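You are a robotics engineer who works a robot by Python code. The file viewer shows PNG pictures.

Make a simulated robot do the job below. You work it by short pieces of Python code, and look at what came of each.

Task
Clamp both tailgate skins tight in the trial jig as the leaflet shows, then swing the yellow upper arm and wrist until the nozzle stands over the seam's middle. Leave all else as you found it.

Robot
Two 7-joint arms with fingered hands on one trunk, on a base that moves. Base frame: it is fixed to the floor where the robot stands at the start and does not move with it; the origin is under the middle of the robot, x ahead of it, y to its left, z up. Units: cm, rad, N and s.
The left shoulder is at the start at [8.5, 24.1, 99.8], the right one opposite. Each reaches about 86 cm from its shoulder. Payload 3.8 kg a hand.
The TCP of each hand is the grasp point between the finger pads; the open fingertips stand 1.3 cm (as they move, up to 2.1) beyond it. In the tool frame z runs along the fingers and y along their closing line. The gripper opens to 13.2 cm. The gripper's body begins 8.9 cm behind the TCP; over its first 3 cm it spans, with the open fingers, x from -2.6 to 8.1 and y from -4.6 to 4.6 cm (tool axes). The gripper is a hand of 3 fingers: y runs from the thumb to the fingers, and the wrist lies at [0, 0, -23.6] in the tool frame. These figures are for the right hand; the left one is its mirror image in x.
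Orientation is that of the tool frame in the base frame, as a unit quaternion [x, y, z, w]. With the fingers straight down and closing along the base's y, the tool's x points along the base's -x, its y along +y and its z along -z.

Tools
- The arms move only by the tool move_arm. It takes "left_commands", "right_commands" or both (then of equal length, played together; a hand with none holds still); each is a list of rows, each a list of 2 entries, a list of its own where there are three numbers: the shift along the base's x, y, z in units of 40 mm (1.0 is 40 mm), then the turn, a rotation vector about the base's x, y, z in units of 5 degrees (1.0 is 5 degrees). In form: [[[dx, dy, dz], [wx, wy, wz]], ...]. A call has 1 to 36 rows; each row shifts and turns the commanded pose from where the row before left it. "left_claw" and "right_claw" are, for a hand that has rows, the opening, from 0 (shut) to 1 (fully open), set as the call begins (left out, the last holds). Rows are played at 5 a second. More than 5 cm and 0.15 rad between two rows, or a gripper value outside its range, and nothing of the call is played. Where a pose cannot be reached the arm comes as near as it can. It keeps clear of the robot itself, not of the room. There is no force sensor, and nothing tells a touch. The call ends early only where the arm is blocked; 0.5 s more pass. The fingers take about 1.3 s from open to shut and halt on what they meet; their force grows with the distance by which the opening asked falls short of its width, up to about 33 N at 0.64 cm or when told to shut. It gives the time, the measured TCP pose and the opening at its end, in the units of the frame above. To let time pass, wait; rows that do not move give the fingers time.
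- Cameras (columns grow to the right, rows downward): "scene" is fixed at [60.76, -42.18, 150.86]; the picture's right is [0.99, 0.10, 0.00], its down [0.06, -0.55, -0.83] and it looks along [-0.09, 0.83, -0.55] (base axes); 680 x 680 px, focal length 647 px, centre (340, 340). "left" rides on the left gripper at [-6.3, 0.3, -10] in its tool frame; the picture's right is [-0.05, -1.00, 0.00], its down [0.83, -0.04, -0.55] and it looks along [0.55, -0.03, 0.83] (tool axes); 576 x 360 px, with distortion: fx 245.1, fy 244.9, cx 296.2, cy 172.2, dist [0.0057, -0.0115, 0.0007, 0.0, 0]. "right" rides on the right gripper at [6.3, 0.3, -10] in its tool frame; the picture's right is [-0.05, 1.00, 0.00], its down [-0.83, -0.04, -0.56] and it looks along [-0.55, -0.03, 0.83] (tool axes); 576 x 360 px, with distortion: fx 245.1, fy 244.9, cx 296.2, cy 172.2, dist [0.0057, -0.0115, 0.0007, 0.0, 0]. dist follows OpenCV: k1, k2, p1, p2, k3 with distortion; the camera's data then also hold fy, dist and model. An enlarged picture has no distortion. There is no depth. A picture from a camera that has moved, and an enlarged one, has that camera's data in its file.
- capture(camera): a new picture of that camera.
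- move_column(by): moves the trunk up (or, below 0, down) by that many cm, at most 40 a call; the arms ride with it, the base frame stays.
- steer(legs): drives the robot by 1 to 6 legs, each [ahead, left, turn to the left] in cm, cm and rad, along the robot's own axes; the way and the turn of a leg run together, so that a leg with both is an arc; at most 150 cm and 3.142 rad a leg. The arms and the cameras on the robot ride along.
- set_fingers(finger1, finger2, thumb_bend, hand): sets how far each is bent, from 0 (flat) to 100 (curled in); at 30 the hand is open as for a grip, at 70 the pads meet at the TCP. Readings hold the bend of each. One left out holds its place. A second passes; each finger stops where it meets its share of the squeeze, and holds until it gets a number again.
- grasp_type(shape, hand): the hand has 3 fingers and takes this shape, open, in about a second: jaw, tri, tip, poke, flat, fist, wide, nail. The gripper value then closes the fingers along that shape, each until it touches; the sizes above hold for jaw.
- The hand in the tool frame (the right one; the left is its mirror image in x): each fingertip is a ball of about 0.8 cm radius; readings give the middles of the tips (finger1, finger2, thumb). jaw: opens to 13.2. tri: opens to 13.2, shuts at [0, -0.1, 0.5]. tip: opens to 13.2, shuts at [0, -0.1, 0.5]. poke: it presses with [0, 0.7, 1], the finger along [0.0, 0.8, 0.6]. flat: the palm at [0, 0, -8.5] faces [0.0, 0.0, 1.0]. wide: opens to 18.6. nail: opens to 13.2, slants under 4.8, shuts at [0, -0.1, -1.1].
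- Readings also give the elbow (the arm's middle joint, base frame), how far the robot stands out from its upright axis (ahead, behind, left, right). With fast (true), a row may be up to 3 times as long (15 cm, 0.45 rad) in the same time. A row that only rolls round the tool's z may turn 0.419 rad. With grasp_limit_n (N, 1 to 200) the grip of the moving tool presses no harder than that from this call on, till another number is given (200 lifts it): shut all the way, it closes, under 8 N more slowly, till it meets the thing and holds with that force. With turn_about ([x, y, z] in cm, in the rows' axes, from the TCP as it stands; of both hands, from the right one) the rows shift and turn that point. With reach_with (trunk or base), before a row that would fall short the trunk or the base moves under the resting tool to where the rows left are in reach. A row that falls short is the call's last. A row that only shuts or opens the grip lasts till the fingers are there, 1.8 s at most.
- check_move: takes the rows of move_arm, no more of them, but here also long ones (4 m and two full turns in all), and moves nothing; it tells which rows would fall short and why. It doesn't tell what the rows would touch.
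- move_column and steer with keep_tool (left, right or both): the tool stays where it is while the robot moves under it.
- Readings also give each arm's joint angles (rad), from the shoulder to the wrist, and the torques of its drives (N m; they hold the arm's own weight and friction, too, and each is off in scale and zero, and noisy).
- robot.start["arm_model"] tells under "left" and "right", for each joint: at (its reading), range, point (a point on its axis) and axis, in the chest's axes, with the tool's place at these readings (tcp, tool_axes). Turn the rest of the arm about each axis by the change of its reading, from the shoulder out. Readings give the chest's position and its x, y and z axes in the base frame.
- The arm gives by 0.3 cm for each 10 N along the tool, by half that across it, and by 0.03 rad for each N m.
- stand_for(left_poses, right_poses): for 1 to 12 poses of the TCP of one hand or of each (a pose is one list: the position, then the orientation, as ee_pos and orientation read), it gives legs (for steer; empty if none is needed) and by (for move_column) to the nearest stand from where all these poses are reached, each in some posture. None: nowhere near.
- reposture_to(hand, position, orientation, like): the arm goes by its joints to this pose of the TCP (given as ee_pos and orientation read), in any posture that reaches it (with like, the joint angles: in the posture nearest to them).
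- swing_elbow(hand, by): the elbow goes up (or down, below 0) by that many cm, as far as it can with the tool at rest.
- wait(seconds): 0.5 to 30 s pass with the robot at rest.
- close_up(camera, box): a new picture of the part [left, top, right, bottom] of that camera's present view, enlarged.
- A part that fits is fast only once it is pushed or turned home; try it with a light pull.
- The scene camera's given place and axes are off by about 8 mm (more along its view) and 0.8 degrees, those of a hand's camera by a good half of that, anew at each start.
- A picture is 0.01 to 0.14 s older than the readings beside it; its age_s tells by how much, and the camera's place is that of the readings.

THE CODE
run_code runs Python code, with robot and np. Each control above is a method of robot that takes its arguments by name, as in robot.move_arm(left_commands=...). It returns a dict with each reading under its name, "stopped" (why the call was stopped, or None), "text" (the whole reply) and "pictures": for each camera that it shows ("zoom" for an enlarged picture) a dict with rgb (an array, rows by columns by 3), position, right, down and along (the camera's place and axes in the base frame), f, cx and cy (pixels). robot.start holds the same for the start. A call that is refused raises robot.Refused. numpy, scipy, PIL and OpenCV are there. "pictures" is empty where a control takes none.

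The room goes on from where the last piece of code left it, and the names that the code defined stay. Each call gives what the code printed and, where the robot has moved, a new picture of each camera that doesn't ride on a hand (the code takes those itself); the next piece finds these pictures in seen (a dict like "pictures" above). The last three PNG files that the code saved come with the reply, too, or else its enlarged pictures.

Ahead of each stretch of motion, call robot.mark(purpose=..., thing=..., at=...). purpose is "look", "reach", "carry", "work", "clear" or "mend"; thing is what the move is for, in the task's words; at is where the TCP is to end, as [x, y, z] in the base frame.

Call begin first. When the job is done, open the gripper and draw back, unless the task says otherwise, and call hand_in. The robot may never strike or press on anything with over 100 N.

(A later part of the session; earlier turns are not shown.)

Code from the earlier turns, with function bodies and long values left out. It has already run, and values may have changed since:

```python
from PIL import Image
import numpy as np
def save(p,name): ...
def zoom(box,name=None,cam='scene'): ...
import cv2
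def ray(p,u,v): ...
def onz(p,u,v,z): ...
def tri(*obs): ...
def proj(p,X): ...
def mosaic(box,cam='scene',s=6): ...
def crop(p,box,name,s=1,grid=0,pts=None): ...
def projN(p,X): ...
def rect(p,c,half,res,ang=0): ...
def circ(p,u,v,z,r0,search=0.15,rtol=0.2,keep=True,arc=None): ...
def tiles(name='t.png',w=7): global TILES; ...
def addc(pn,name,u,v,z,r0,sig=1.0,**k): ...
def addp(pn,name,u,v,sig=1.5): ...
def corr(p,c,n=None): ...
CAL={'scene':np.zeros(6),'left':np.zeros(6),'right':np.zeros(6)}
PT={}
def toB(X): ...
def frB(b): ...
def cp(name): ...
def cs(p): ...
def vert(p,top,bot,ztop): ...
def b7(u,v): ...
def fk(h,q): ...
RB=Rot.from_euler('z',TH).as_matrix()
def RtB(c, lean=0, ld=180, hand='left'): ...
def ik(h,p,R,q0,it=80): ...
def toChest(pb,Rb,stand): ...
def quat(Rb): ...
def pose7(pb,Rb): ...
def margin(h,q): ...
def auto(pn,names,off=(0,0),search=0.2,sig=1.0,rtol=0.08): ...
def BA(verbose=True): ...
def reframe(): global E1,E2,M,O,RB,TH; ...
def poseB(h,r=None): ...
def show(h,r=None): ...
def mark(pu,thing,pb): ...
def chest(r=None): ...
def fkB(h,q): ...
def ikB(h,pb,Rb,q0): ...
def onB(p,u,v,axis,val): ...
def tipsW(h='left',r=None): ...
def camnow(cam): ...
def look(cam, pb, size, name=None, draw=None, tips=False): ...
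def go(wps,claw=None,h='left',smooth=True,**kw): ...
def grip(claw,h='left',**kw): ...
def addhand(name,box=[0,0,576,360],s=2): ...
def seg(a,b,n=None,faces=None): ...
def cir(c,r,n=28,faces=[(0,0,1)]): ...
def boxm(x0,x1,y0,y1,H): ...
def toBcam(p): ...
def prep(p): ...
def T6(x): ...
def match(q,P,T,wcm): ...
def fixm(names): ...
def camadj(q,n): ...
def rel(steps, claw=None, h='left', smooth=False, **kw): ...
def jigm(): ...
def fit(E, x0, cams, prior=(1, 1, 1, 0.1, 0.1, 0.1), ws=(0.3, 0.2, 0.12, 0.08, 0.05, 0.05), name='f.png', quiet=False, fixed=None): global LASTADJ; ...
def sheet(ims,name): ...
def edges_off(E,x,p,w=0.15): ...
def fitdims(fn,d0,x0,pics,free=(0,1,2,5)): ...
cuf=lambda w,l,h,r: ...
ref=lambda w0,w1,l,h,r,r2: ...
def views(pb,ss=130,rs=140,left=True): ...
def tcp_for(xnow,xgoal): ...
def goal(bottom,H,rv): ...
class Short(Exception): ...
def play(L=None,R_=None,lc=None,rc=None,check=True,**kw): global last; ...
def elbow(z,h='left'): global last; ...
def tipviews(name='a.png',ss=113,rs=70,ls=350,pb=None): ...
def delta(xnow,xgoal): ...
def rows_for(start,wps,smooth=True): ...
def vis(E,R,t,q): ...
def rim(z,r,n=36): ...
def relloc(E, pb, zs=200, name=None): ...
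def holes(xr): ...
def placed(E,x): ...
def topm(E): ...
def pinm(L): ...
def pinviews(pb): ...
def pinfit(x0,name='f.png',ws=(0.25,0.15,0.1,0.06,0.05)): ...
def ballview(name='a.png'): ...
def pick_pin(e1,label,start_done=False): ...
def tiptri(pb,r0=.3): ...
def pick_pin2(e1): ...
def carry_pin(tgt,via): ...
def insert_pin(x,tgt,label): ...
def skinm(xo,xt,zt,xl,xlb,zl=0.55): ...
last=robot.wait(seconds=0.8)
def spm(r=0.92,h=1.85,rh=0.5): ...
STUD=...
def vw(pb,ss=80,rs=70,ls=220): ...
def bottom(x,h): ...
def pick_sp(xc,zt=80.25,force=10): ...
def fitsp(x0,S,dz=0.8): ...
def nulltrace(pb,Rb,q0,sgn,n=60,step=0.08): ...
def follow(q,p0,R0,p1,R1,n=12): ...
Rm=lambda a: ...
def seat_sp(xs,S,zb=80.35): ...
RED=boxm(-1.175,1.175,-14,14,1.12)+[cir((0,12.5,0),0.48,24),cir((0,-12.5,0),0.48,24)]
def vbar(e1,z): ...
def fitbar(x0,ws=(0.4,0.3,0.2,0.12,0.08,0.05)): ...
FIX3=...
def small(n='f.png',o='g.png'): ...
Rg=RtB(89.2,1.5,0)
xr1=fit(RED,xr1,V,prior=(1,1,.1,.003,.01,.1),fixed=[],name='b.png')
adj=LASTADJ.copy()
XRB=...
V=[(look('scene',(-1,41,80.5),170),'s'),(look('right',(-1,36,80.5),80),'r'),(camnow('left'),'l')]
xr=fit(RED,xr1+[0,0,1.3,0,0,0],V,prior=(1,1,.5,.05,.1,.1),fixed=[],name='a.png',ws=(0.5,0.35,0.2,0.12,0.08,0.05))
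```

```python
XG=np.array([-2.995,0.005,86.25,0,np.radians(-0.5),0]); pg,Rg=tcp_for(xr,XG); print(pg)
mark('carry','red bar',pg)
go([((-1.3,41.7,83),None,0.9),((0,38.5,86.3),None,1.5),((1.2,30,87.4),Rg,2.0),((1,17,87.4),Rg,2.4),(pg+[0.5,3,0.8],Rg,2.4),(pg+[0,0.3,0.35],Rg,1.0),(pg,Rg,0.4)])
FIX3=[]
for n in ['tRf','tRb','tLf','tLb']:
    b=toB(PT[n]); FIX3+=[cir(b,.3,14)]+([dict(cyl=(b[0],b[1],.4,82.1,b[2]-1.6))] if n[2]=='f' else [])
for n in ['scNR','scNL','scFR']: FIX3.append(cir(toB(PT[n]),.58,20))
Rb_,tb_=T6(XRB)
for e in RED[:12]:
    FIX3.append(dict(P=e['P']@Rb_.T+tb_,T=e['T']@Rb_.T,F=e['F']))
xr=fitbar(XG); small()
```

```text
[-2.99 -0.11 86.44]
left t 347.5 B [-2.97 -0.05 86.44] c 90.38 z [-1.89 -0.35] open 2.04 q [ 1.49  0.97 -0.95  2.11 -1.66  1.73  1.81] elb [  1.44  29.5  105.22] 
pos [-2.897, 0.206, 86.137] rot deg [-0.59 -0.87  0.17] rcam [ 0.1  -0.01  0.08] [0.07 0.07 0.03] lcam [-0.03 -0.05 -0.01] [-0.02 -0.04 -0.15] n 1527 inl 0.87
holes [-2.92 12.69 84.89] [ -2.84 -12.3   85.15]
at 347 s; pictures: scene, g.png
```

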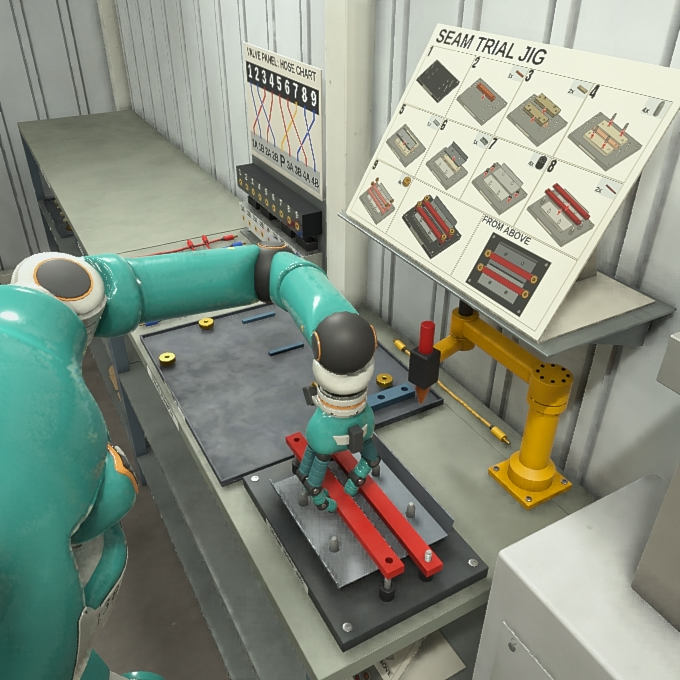

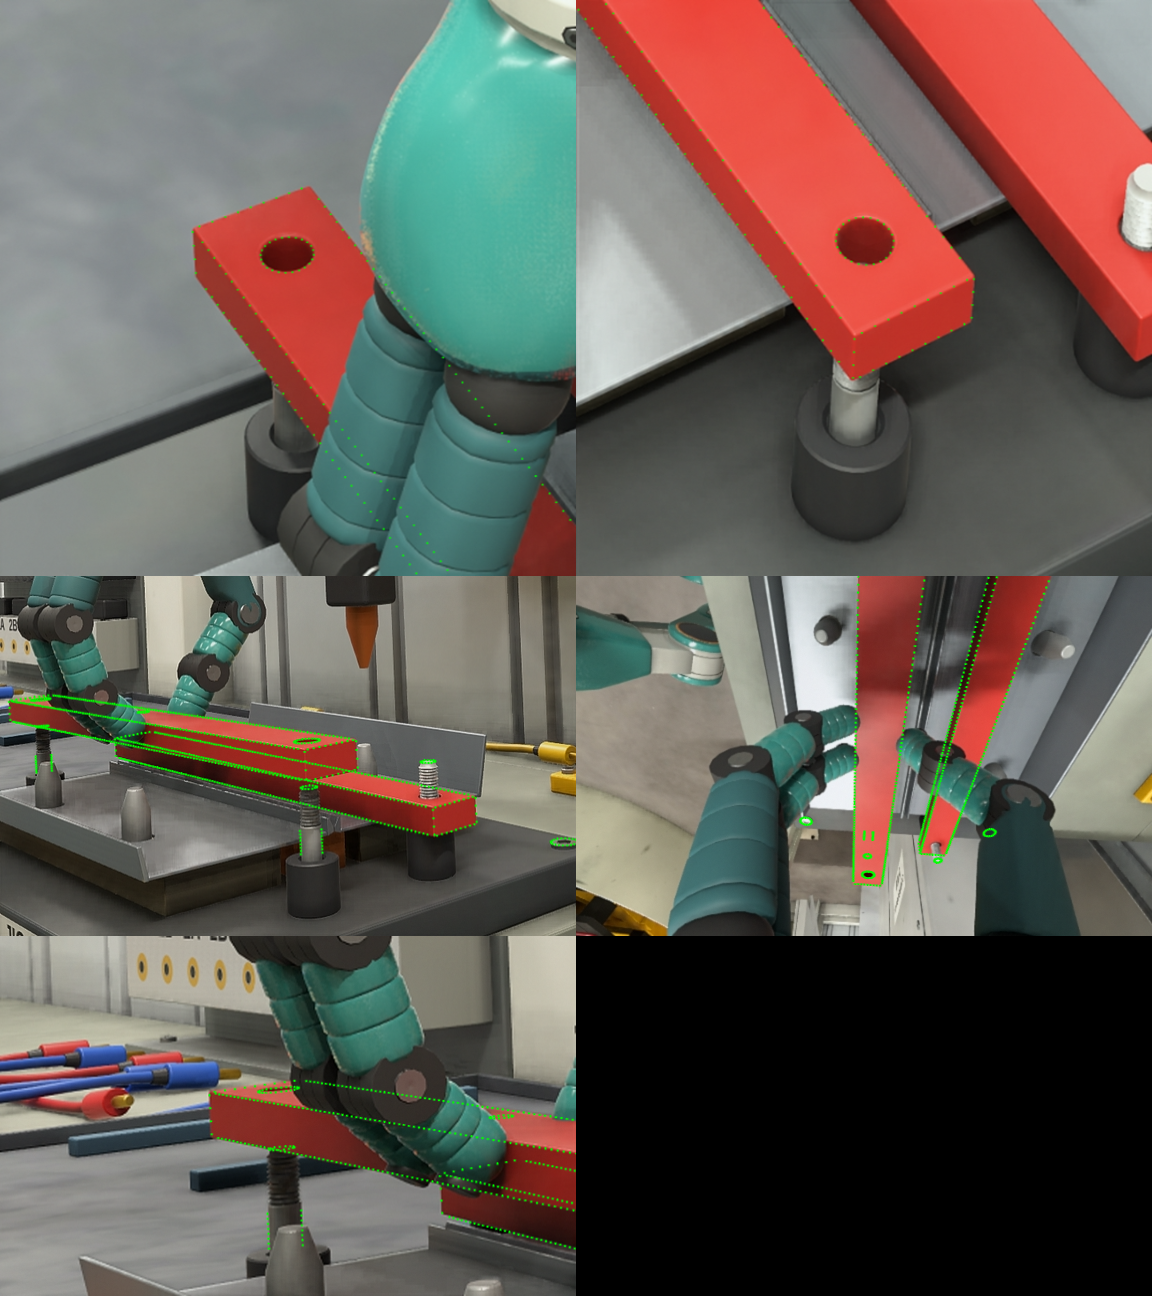

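```python
d=np.array([-0.115,-0.19,-0.2]); w=np.array([0.35,0.3,-0.15])
rel([(d,w,0.15,0.02)])
xr=fitbar(xr+np.r_[d,np.radians(w)],ws=(0.25,0.2,0.12,0.08,0.05))
```

```text
left t 348.2 B [-3.04 -0.2  86.34] c 89.71 z [-2.21  0.27] open 2.04 q [ 1.49  0.96 -0.96  2.1  -1.66  1.74  1.8 ] elb [  1.74  29.24 105.28] 
pos [-3.014, 0.013, 85.947] rot deg [-0.07 -0.6  -0.46] rcam [0.11 0.03 0.06] [0.03 0.04 0.02] lcam [-0.18  0.05 -0.03] [ 0.05 -0.14 -0.08] n 1552 inl 0.86
holes [-2.9  12.51 84.81] [ -3.1  -12.49  84.84]
at 348 s; pictures: scene
```

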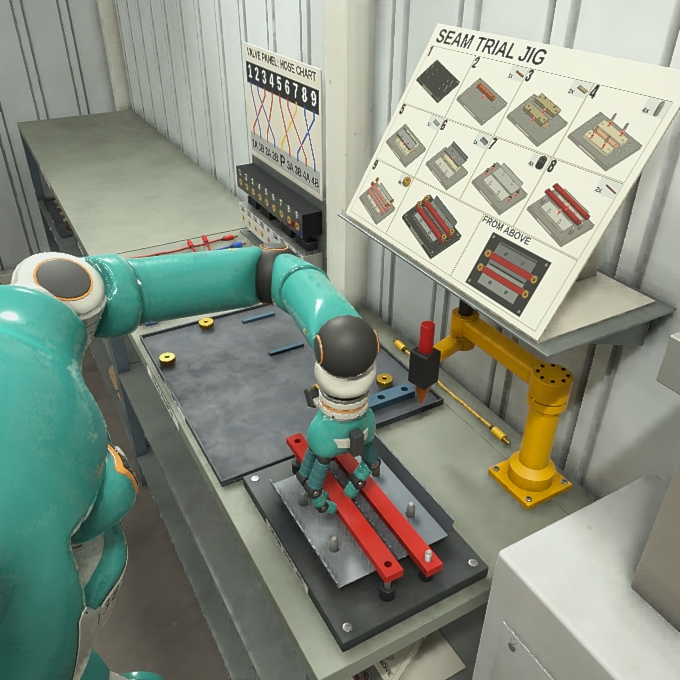

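```python
d=np.array([0,0,-0.16]); w=np.array([0,0,0.22])
rel([(d,w,0.15,0.02)])
xr=fitbar(xr+np.r_[d,0,0,np.radians(0.4)],ws=(0.25,0.2,0.12,0.08,0.05))
R,t=T6(xr); e=max(np.linalg.norm((t+R@[0,12.5,-1.12]-STUD['Lf'])[:2]),np.linalg.norm((t+R@[0,-12.5,-1.12]-STUD['Rf'])[:2])); print(e)
assert e<0.12
mark('carry','red bar',(-3.04,-0.2,83.8))
rel([((0,0,-1.0),None,0.22)])
xr=fitbar(xr+[0,0,-1.0,0,0,0],ws=(0.3,0.2,0.12,0.08,0.05))
assert abs(np.degrees(xr[3]))<1.0 and xr[2]<84.98
rel([((0,0,83.45-xr[2]),None,0.35)])
xr=fitbar(np.r_[xr[:2],83.45,xr[3:]],ws=(0.3,0.2,0.12,0.08,0.05)); small(); print('tipsB',[toB(t) for t in tipsW()])
```

```text
left t 348.9 B [-3.03 -0.3  86.24] c 90.27 z [-2.31  0.2 ] open 2.04 q [ 1.49  0.95 -0.96  2.09 -1.66  1.74  1.81] elb [  1.29  29.06 105.04] 
pos [-3.038, -0.137, 85.811] rot deg [-0.33 -0.87  0.33] rcam [ 0.07 -0.01  0.04] [ 0.03 -0.06  0.02] lcam [-0.03  0.03 -0.08] [ 0.07 -0.04 -0.09] n 1567 inl 0.87
holes [-3.09 12.36 84.62] [ -2.95 -12.64  84.76]
0.17706229900434978
Traceback (most recent call last):
  File "code160", line 5, in <module>
    assert e<0.12
           ^^^^^^
AssertionError
at 349 s; pictures: scene
```

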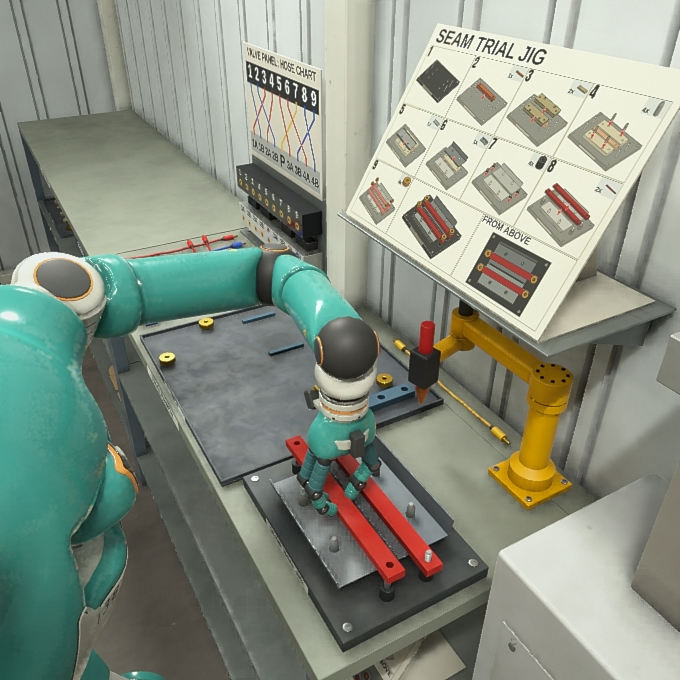

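```python
d=np.array([0.02,0.12,0]); 
rel([(d,(0,0,-0.08),0.15,0.02),((0,0,-0.25),None,0.13)])
xr=fitbar(xr+[0.02,0.12,-0.25,0,0,np.radians(-0.2)],ws=(0.25,0.2,0.12,0.08,0.05)); small()
```

```text
left t 349.8 B [-3.23 -0.08 85.9 ] c 90.27 z [-2.31  0.2 ] open 2.04 q [ 1.48  0.96 -0.96  2.1  -1.67  1.73  1.81] elb [  1.57  28.93 104.74] 
pos [-3.087, 0.045, 85.49] rot deg [-0.27 -0.83  0.01] rcam [ 0.09  0.01 -0.  ] [ 0.12 -0.04  0.02] lcam [ 0.   -0.01  0.02] [ 0.02 -0.09 -0.07] n 1481 inl 0.87
holes [-3.07 12.54 84.31] [ -3.07 -12.46  84.43]
at 350 s; pictures: scene, g.png
```

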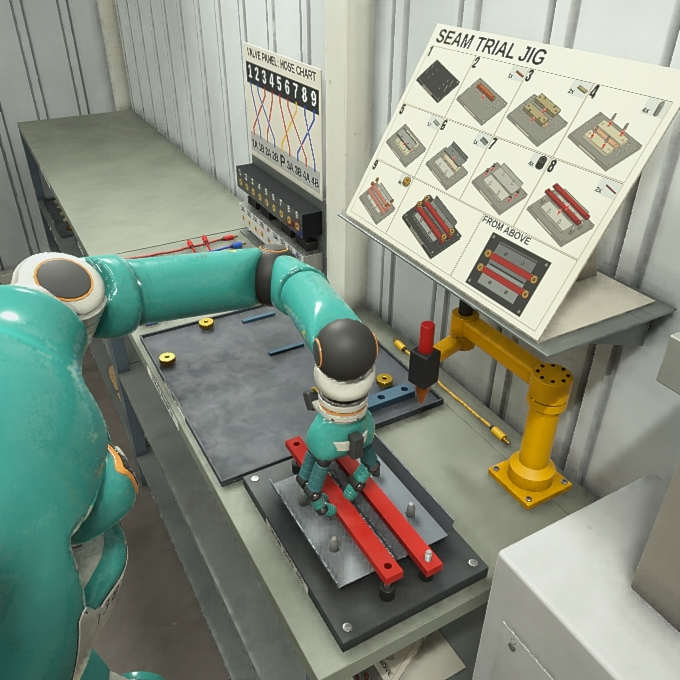

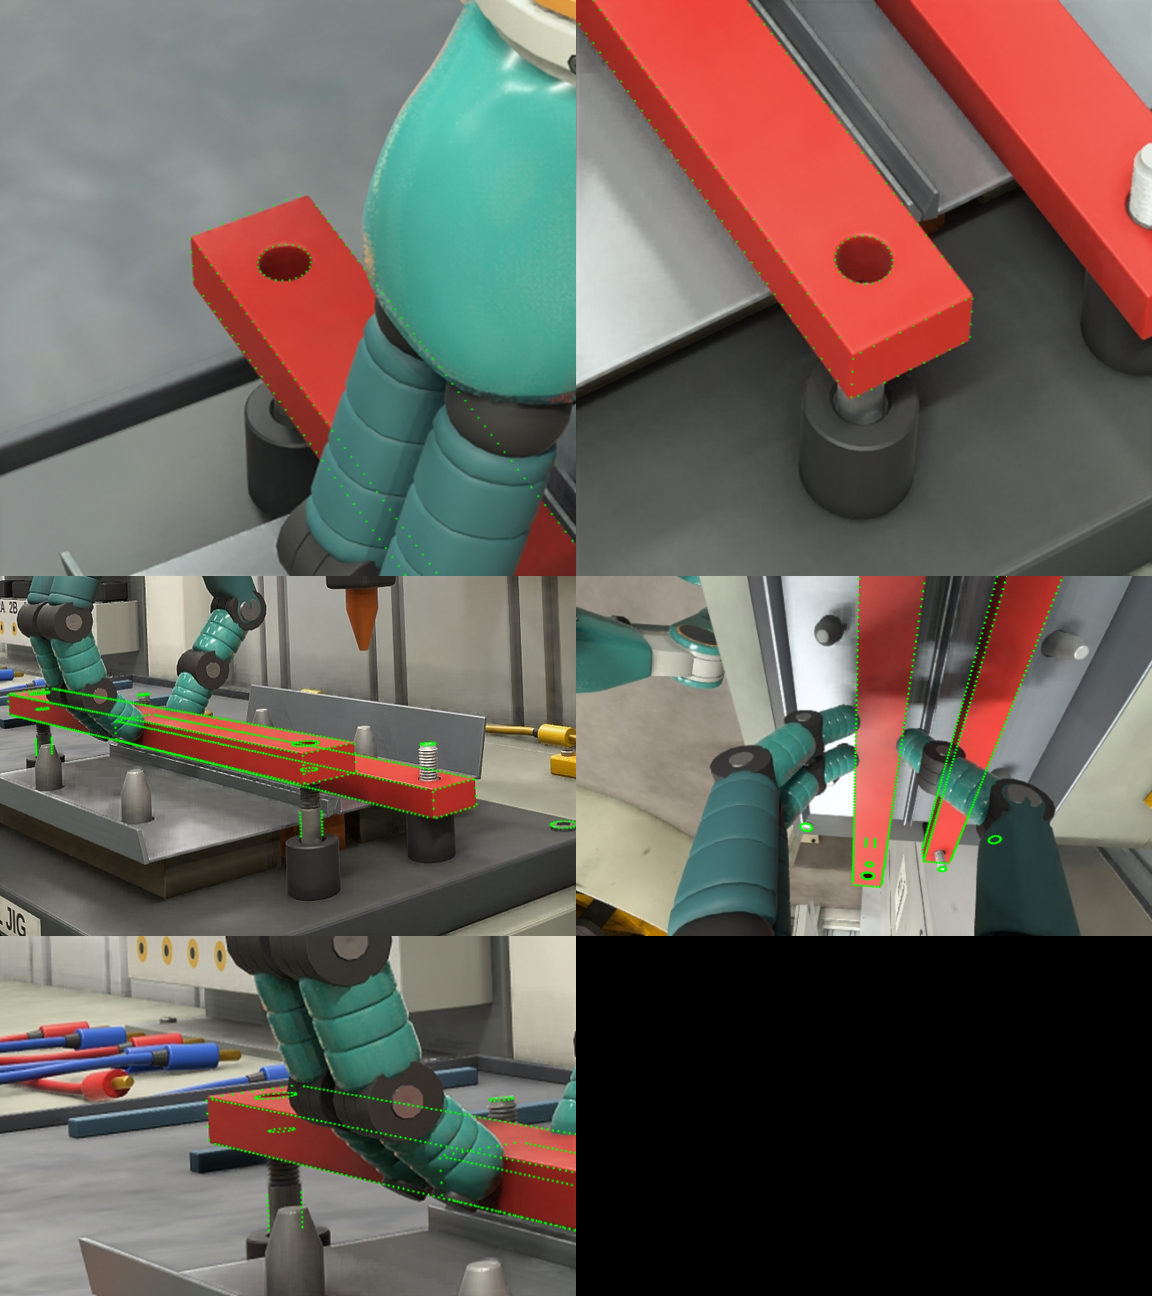

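```python
mark('carry','red bar',(-3.1,-0.1,83.85))
rel([((0.08,0,-0.7),None,0.25),((0,0,-1.35),None,0.35)])
xr=fitbar(np.r_[xr[:2],83.45,xr[3:]],ws=(0.3,0.2,0.12,0.08,0.05)); print('tipsB',[toB(t) for t in tipsW()])
assert abs(np.degrees(xr[3]))<1.0 and xr[2]<83.7
mark('clear','red bar',poseB('left')[0])
grip(3.2/13.2)
XRF=fitbar(np.r_[xr[:2],83.05,0,0,0],ws=(0.3,0.2,0.12,0.08,0.05)); small()
ims=[]
for n in ('nutA','nutB','nutC','nutD'):
    pb=toB(PT[n]); print(n,pb); p=look('scene',pb-[0,0,.7],40); ims.append(cv2.resize(p['rgb'],(500,500)))
Image.fromarray(np.vstack([np.hstack(ims[:2]),np.hstack(ims[2:])])).save('a.png')
p=robot.close_up(camera='scene',box=[385,165,425,205])['pictures']['zoom']; Image.fromarray(p['rgb']).save('b.png')
```

```text
left t 351.7 B [-2.97 -0.13 83.88] c 90.27 z [-2.31  0.2 ] open 2.03 q [ 1.45  0.95 -0.98  2.09 -1.71  1.71  1.79] elb [  1.4   29.42 103.98] 
pos [-2.923, 0.022, 83.457] rot deg [-0.76 -0.58  0.18] rcam [0.12 0.11 0.09] [-0.07 -0.   -0.05] lcam [ 0.14 -0.03 -0.02] [-0.11 -0.05 -0.08] n 1554 inl 0.86
holes [-2.95 12.51 82.17] [ -2.87 -12.49  82.5 ]
tipsB [array([-4.73,  0.98, 83.49]), array([-4.63, -1.34, 83.44]), array([-1.07, -0.1 , 83.56])]
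left t 352.9 B [-2.96 -0.16 83.93] c 90.27 z [-2.31  0.2 ] open 3.09 q [ 1.45  0.95 -0.98  2.09 -1.71  1.71  1.79] elb [  1.4   29.03 103.84] 
tips [[-1.2, 2.45, 0.59], [1.16, 2.23, 0.55], [-0.02, -2.43, 0.38]] [60.0, 61.0, 61.0]
pos [-2.931, 0.059, 83.09] rot deg [-0.03 -0.7   0.12] rcam [0.11 0.04 0.05] [-0.01 -0.03  0.04] lcam [ 0.07 -0.01  0.03] [ 0.02 -0.08  0.01] n 1623 inl 0.87
holes [-2.94 12.56 81.96] [ -2.89 -12.44  81.98]
nutA [-0.55 61.41 80.1 ]
nutB [-11.57  52.45  80.1 ]
nutC [15.51 29.3  80.1 ]
nutD [21.32 25.81 80.1 ]
at 353 s; pictures: scene, g.png, a.png, b.png
```

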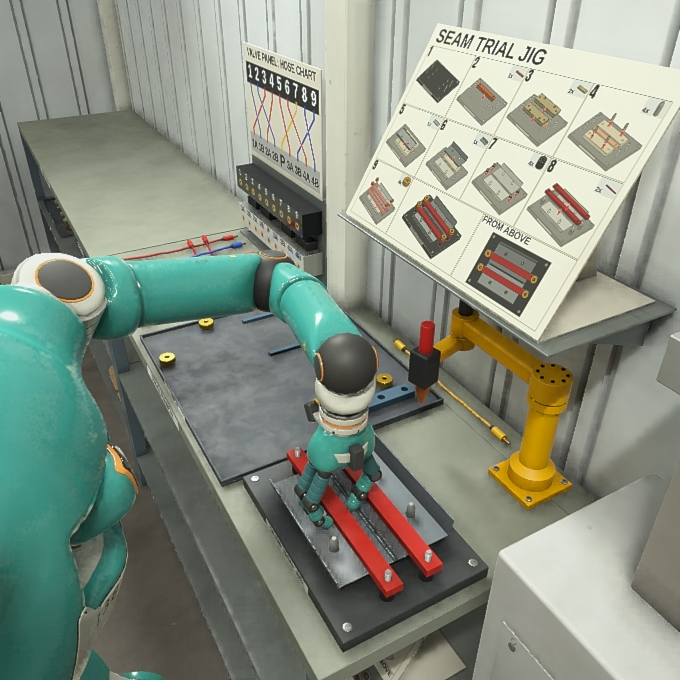

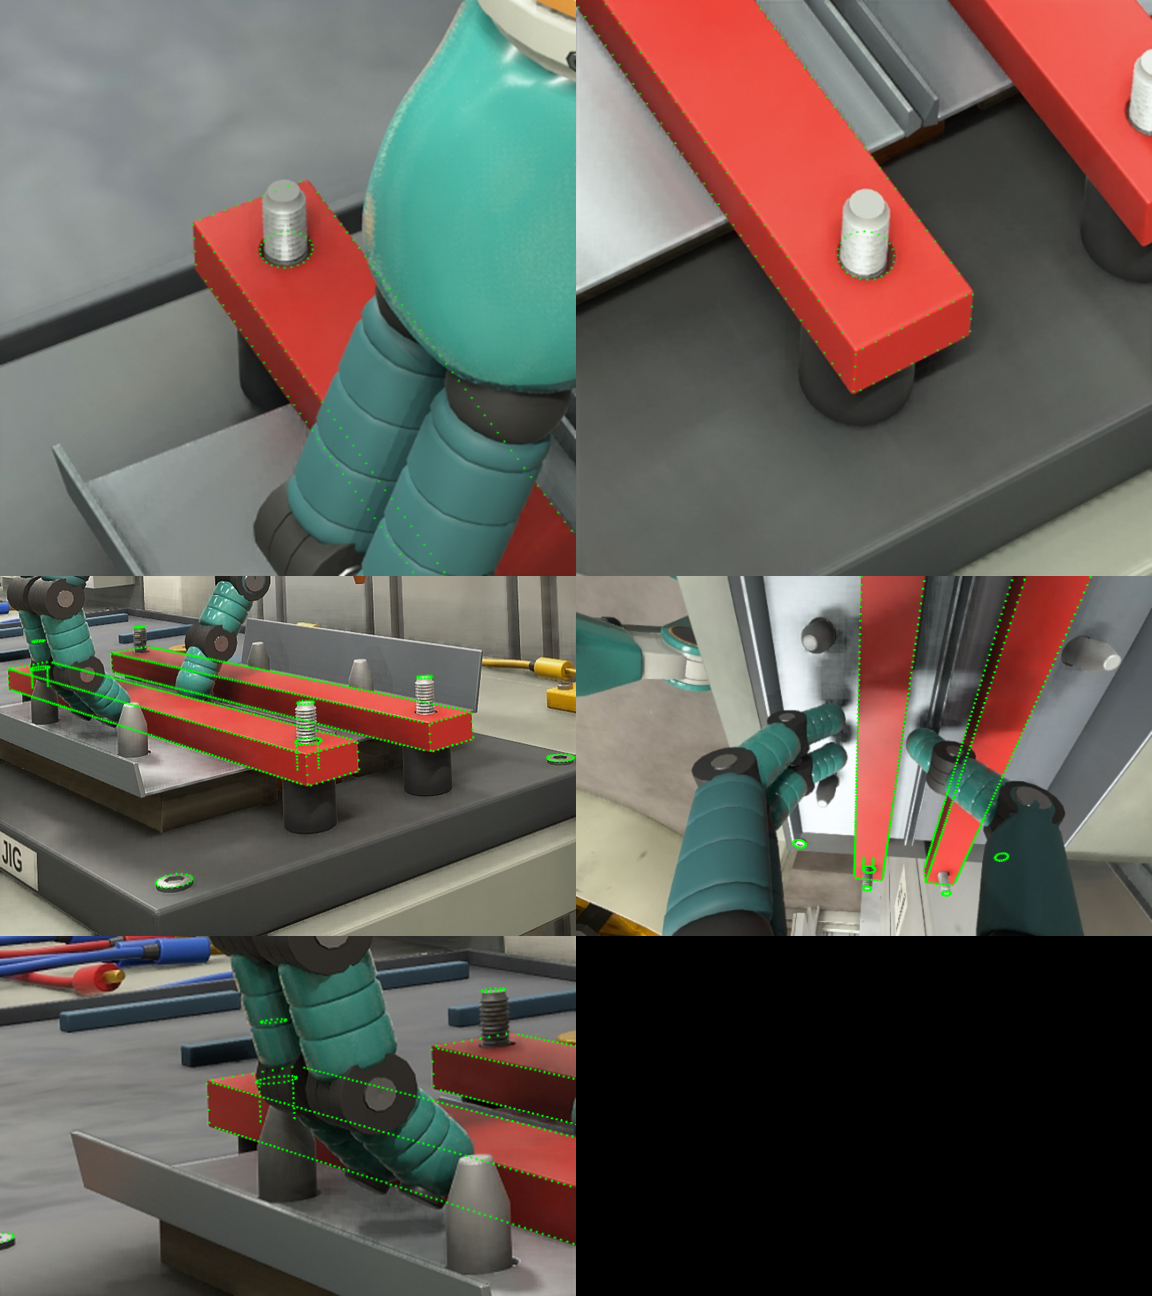

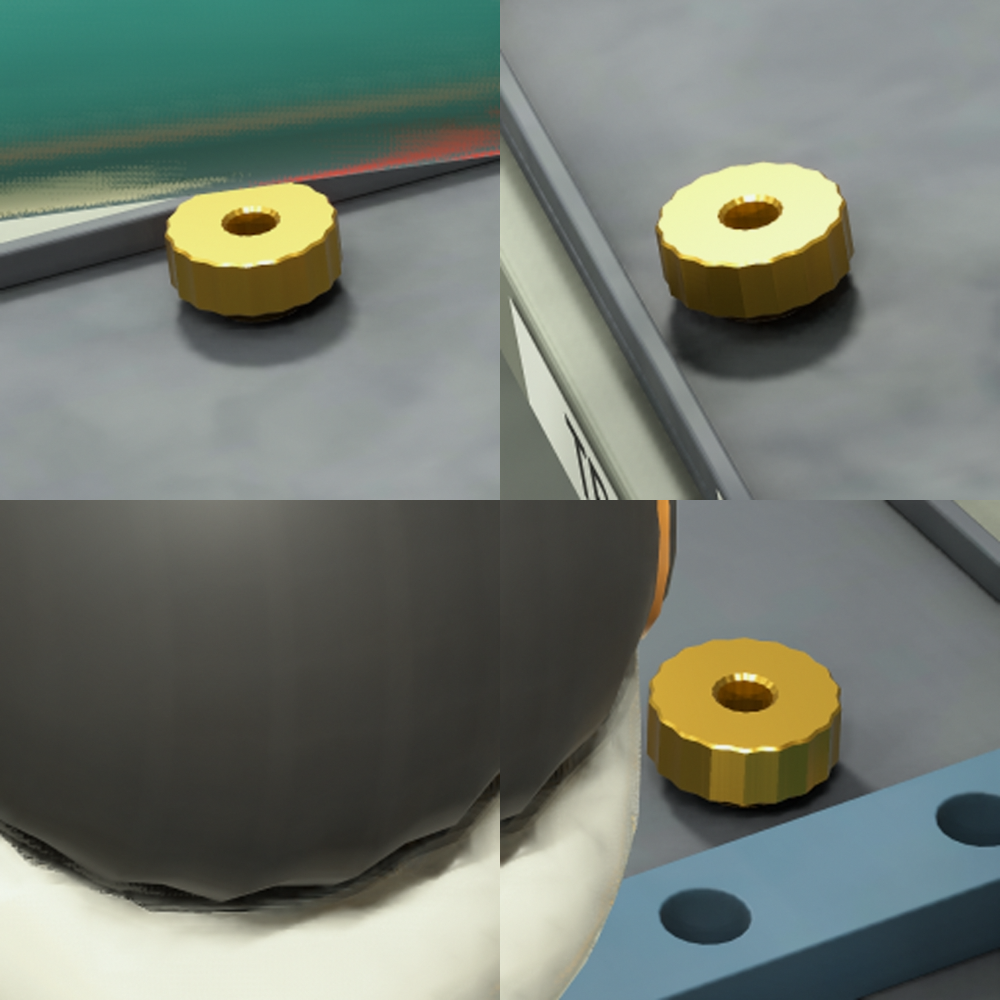

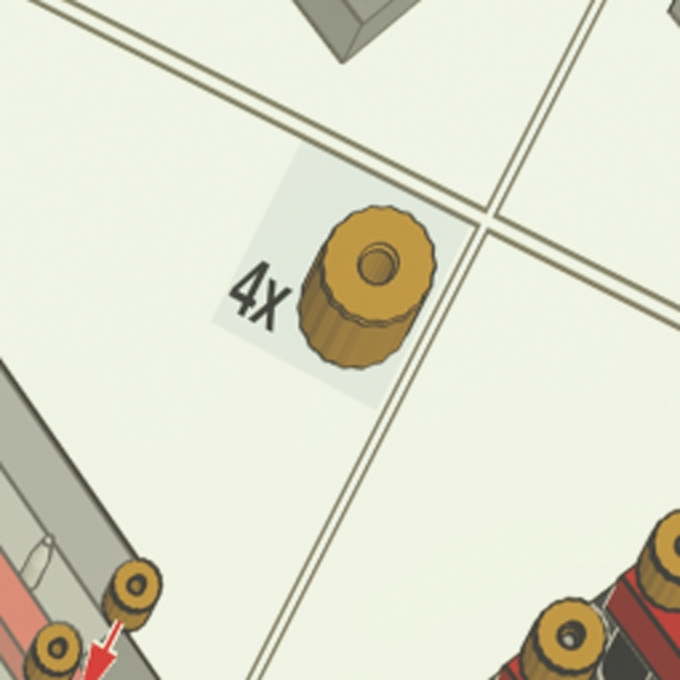

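```python
r=camnow('right'); s=camnow('scene')
Image.fromarray(cv2.resize(r['rgb'][::-1,::-1],None,fx=2,fy=2)).save('a.png')
look('right',(-3,-12.5,84),40,'b.png')
p=robot.close_up(camera='scene',box=[480,460,680,660])['pictures']['zoom']; Image.fromarray(p['rgb']).save('c.png')
print(toB(s['position']),toB(r['position']))
```

```text
[-33.17 -53.7  150.43] [-26.67 -46.11  93.13]
at 353 s; pictures: a.png, b.png, c.png
```

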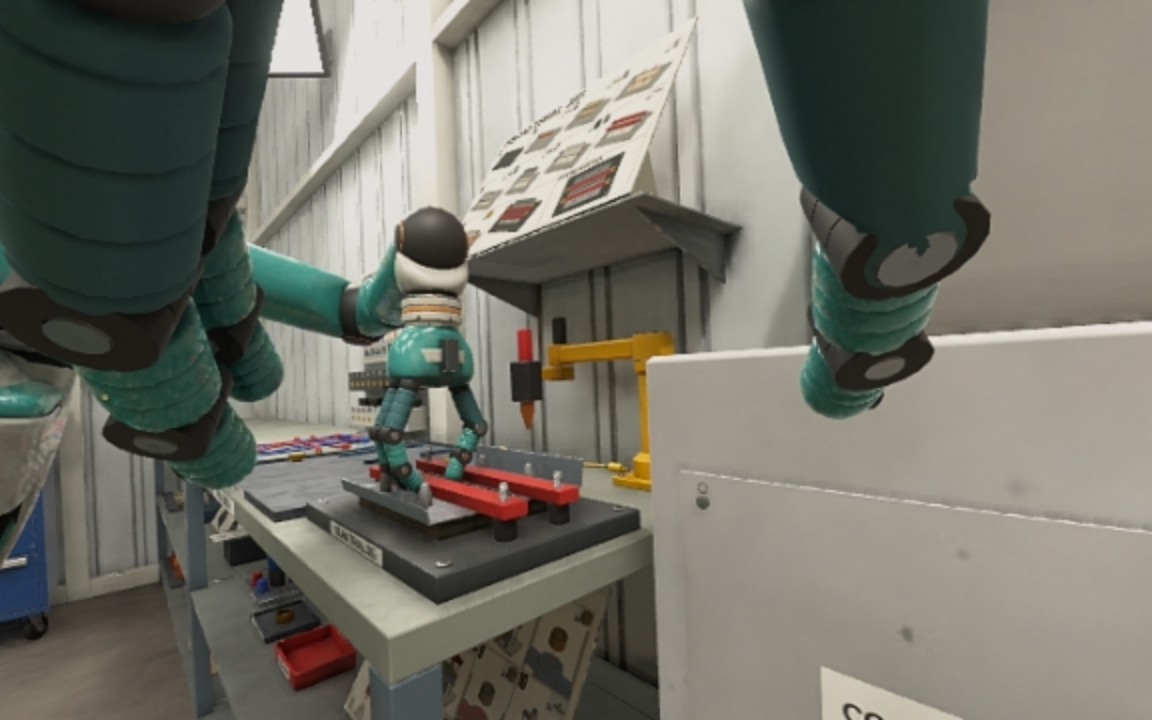

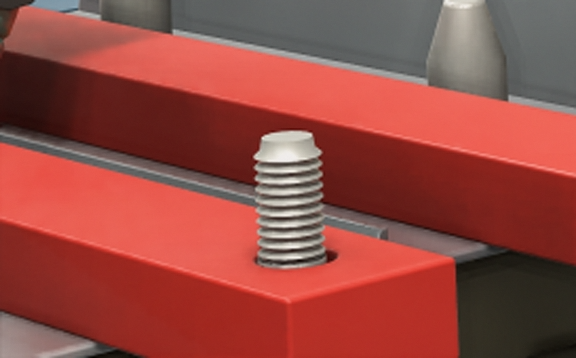

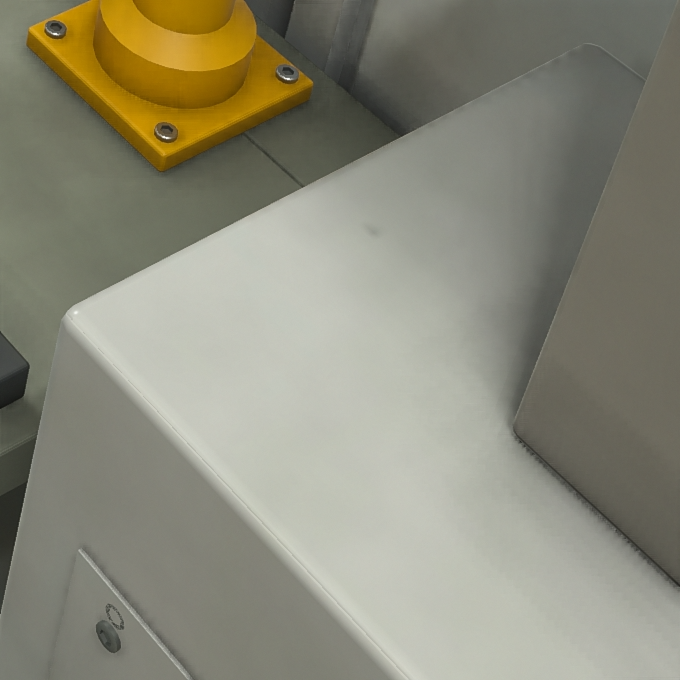

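```python
pc=corr(p,CAL['scene'],None)
pr=look('right',(4,-22,94),60,'a.png')
X,e=tri((pc,66,312),(r,576-648/2,360-357/2)); print(toB(X),e)
print(toB(onz(pc,590,42,toB(X)[2])))
look('right',(-3,6,93),90,'b.png')
```

```text
[  4.17 -22.31  94.4 ] [0.02, 0.02]
[ 28.57 -22.29  94.4 ]
at 353 s; pictures: a.png, b.png
```

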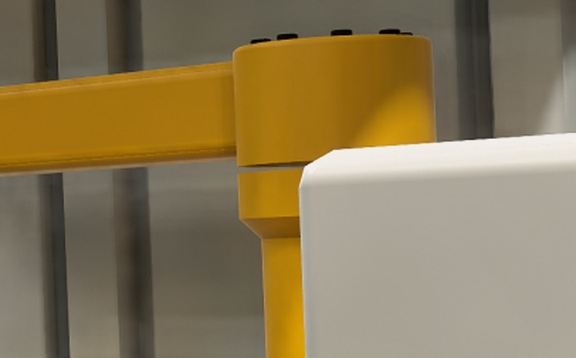

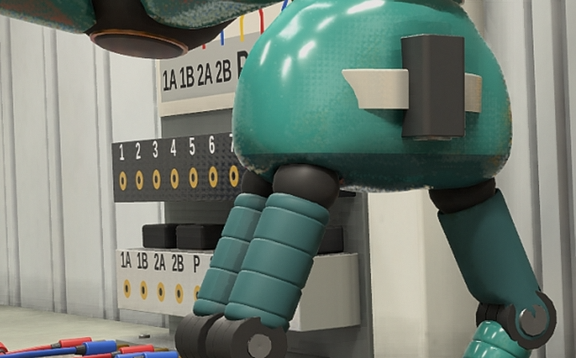

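```python
NUT=[cir((0,0,0),1.37,36),cir((0,0,0),0.47,20),dict(cyl=(0,0,1.42,-0.98,-0.08)),rim(-1.05,1.4)]
xN=toB(PT['nutD']); RN=RtB(90,1.0,0)
mark('reach','nut',(xN[0],xN[1],81.4))
go([((-2.96,0,86.2),None,1.3),((-1.5,5,87.3),RN,2.8),((4,17,87),RN,3.4),((8,24,83.6),RN,2.6),((12,25.6,82.8),RN,2.4)],claw=3.6/13.2)
assert toB(last['left_elbow'])[2]<109
go([((19.5,25.8,82.1),RN,2.0),((xN[0],xN[1],81.4),RN,0.8)])
xN=relloc(NUT,xN,zs=220,name='b.png'); print(xN)
tipviews('a.png',ss=70,rs=60,ls=250,pb=xN)
```

```text
left t 356.4 B [11.98 25.6  82.74] c 90.02 z [-0.92  0.03] open 3.55 q [ 1.09  1.61 -0.82  1.83 -1.54  1.4   0.92] elb [ -7.86  46.82 111.75] 
Traceback (most recent call last):
  File "code165", line 5, in <module>
    assert toB(last['left_elbow'])[2]<109
           ^^^^^^^^^^^^^^^^^^^^^^^^^^^^^^
AssertionError
at 356 s; pictures: scene
```

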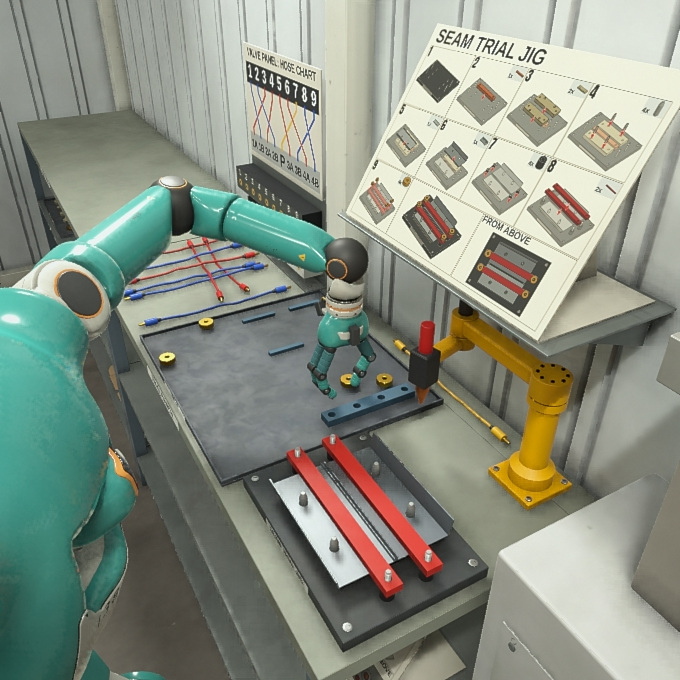

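```python
elbow(104)
assert toB(last['left_elbow'])[2]<107
go([((19.5,25.8,82.1),RN,2.0),((xN[0],xN[1],81.4),RN,0.8)])
xN=relloc(NUT,xN,zs=220,name='b.png'); print(xN)
tipviews('a.png',ss=70,rs=60,ls=250,pb=xN)
```

```text
left t 357.8 B [11.99 25.59 82.77] c 90.02 z [-0.77 -0.02] open 3.55 q [ 0.78  1.39 -0.32  1.81 -1.72  1.65  0.9 ] elb [ -8.3   46.65 104.62] 
left t 359.8 B [21.2  25.93 81.41] c 89.87 z [-1.13 -0.07] open 3.55 q [ 1.06  1.22 -0.48  1.35 -1.84  1.69  0.63] elb [ -4.08  41.25 102.92] 
[21.55 26.34 80.1 ]
tipsB [array([18.57, 27.2 , 80.86]), array([18.64, 24.76, 80.89]), array([23.9 , 25.99, 80.97])]
at 360 s; pictures: scene, b.png, tt.png, a.png
```

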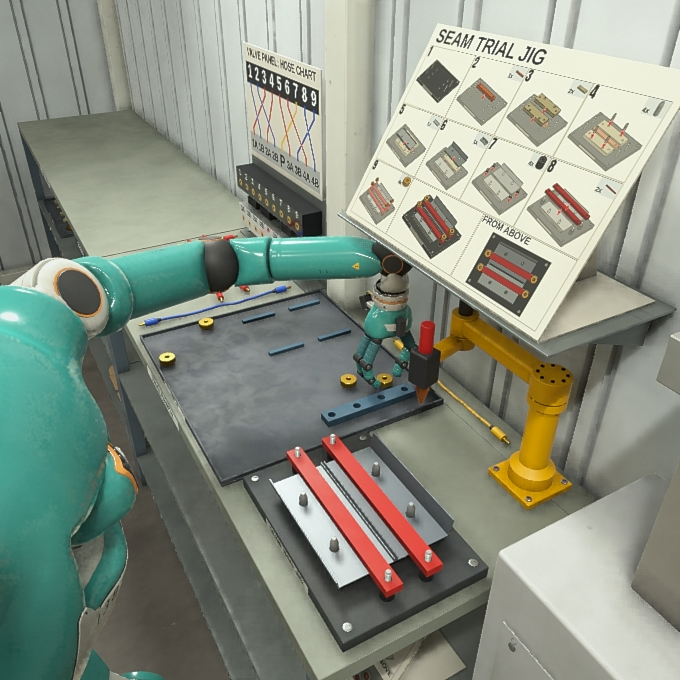

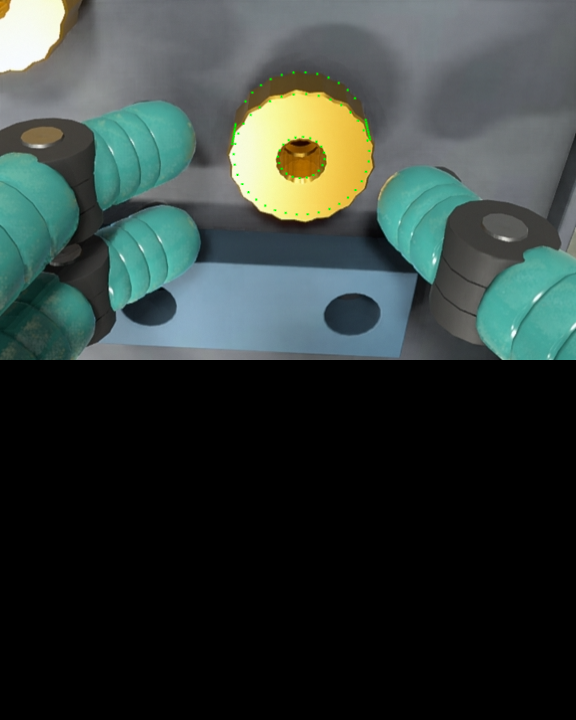

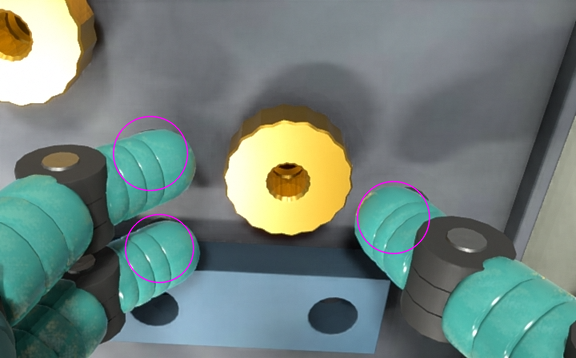

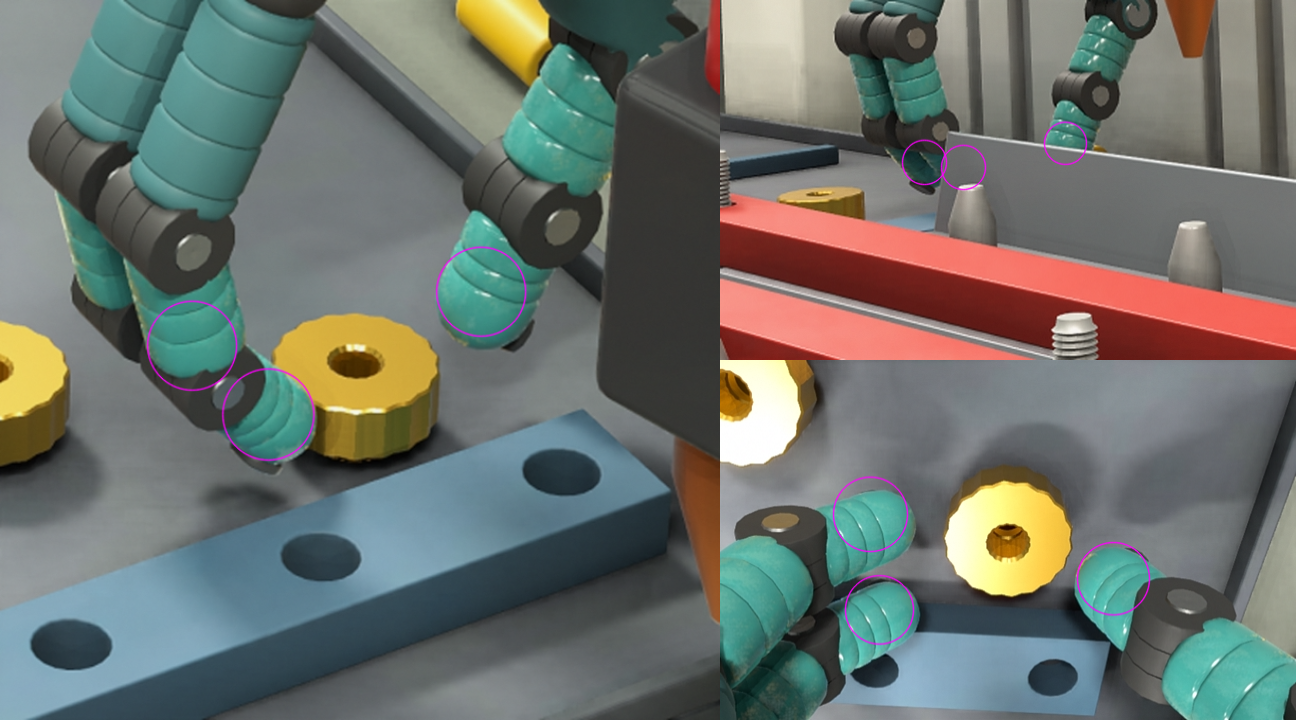

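```python
p=look('left',xN,160)
for r0 in (1.48,0.5,0.38):
    uv,r=circ(p,*projN(p,frB(xN)),80.1,r0,search=0.25,keep=False,rtol=0.08); print(toB(onz(p,*uv,80.1)),r)
ps=look('scene',xN,50)
for r0 in (1.48,0.5):
    uv,r=circ(ps,*projN(ps,frB(xN)),80.1,r0,search=0.35,keep=False,rtol=0.08); print(toB(onz(ps,*uv,80.1)),r)
NUT=[cir((0,0,0),1.45,36),cir((0,0,0),0.49,20),dict(cyl=(0,0,1.48,-0.98,-0.08)),rim(-1.05,1.46)]
x=fit(NUT,[21.55,26.25,80.1,0,0,0],[(ps,'s'),(p,'l')],prior=(1,1,.2,1e-4,1e-4,1e-4),fixed=[],ws=(0.25,0.15,0.1,0.06),name='a.png')
```

```text
[21.55 26.26 80.1 ] 1.4402289088324047
[21.55 26.26 80.1 ] 0.511700520950702
[21.44 26.23 80.1 ] 0.4094158504315488
[21.46 26.26 80.1 ] 1.4461170993862755
[21.45 26.26 80.1 ] 0.515335749064171
pos [21.478, 26.274, 80.062] rot deg [ 0. -0.  0.] rcam [ 0.  0. -0.] [ 0. -0.  0.] lcam [-0.06  0.02 -0.01] [ 0.01  0.03 -0.01] n 145 inl 0.75
at 360 s; pictures: a.png
```

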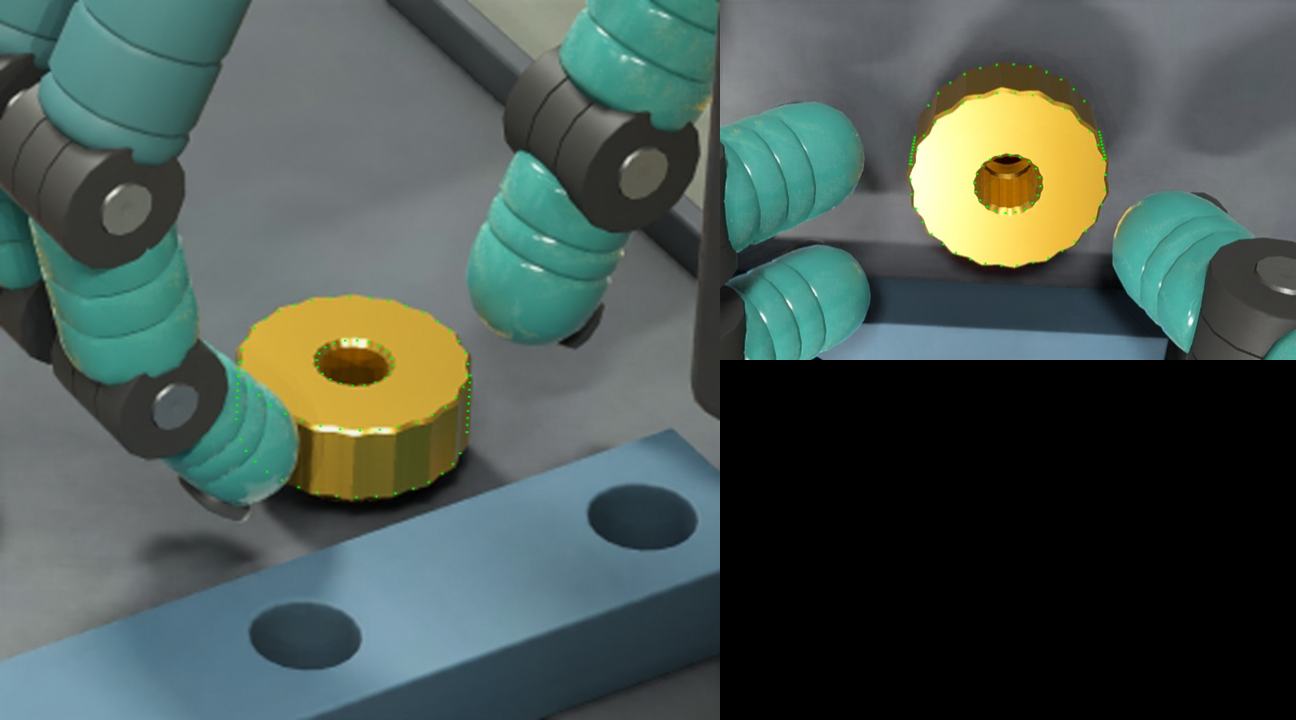

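```python
def pick_nut(xc,zt=79.65,force=15,y=0.08,claw=None):
    p,R=poseB('left'); tgt=np.array([xc[0],xc[1],zt])-R@np.array([0,y,0.5]); d=tgt-p
    mark('reach','nut',tgt)
    rel([((d[0],d[1],d[2]*0.35),None,0.3),((0,0,d[2]*0.65),None,0.28)],claw=claw)
    print('tipsB',[toB(t) for t in tipsW()])
    grip(0,grasp_limit_n=force)
    print('tipsB',[toB(t) for t in tipsW()])
    x0=np.array([xc[0],xc[1],80.08,0,0,0])
    V=[(look('scene',x0[:3]-[0,0,.5],70),'s'),(look('left',x0[:3]-[0,0,.5],220),'l')]
    x=fit(NUT,x0,V,prior=(1,1,.1,.05,.05,1e-4),fixed=[],ws=(0.3,0.2,0.1,0.06),name='a.png')
    p,R=poseB('left'); print('in tool',R.T@(x[:3]-RB.T@LASTADJ[6:9]-p)); return x
xn=pick_nut((21.55,26.27))
```

```text
left t 361.4 B [21.58 26.11 80.05] c 89.87 z [-1.13 -0.07] open 3.55 q [ 1.06  1.21 -0.49  1.31 -1.85  1.66  0.6 ] elb [ -3.83  40.83 102.19] 
tipsB [array([18.96, 27.37, 79.5 ]), array([19.02, 24.93, 79.53]), array([24.29, 26.16, 79.61])]
left t 362.5 B [21.58 26.11 80.06] c 89.87 z [-1.13 -0.07] open 2.27 q [ 1.06  1.21 -0.49  1.31 -1.85  1.66  0.6 ] elb [ -3.83  40.83 102.19] 
tips [[-1.18, 1.94, 0.46], [1.25, 1.75, 0.51], [0.01, -2.1, 0.36]] [63.0, 64.0, 63.0]
tipsB [array([19.64, 27.29, 79.64]), array([19.82, 24.86, 79.59]), array([23.68, 26.09, 79.66])]
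pos [21.616, 26.282, 80.025] rot deg [ 0.3  -1.52 -0.  ] rcam [-0.  0.  0.] [-0. -0.  0.] lcam [ 0.   -0.04 -0.02] [-0. -0.  0.] n 109 inl 0.87
in tool [-0.21 -0.05  0.01]
at 363 s; pictures: scene, a.png
```

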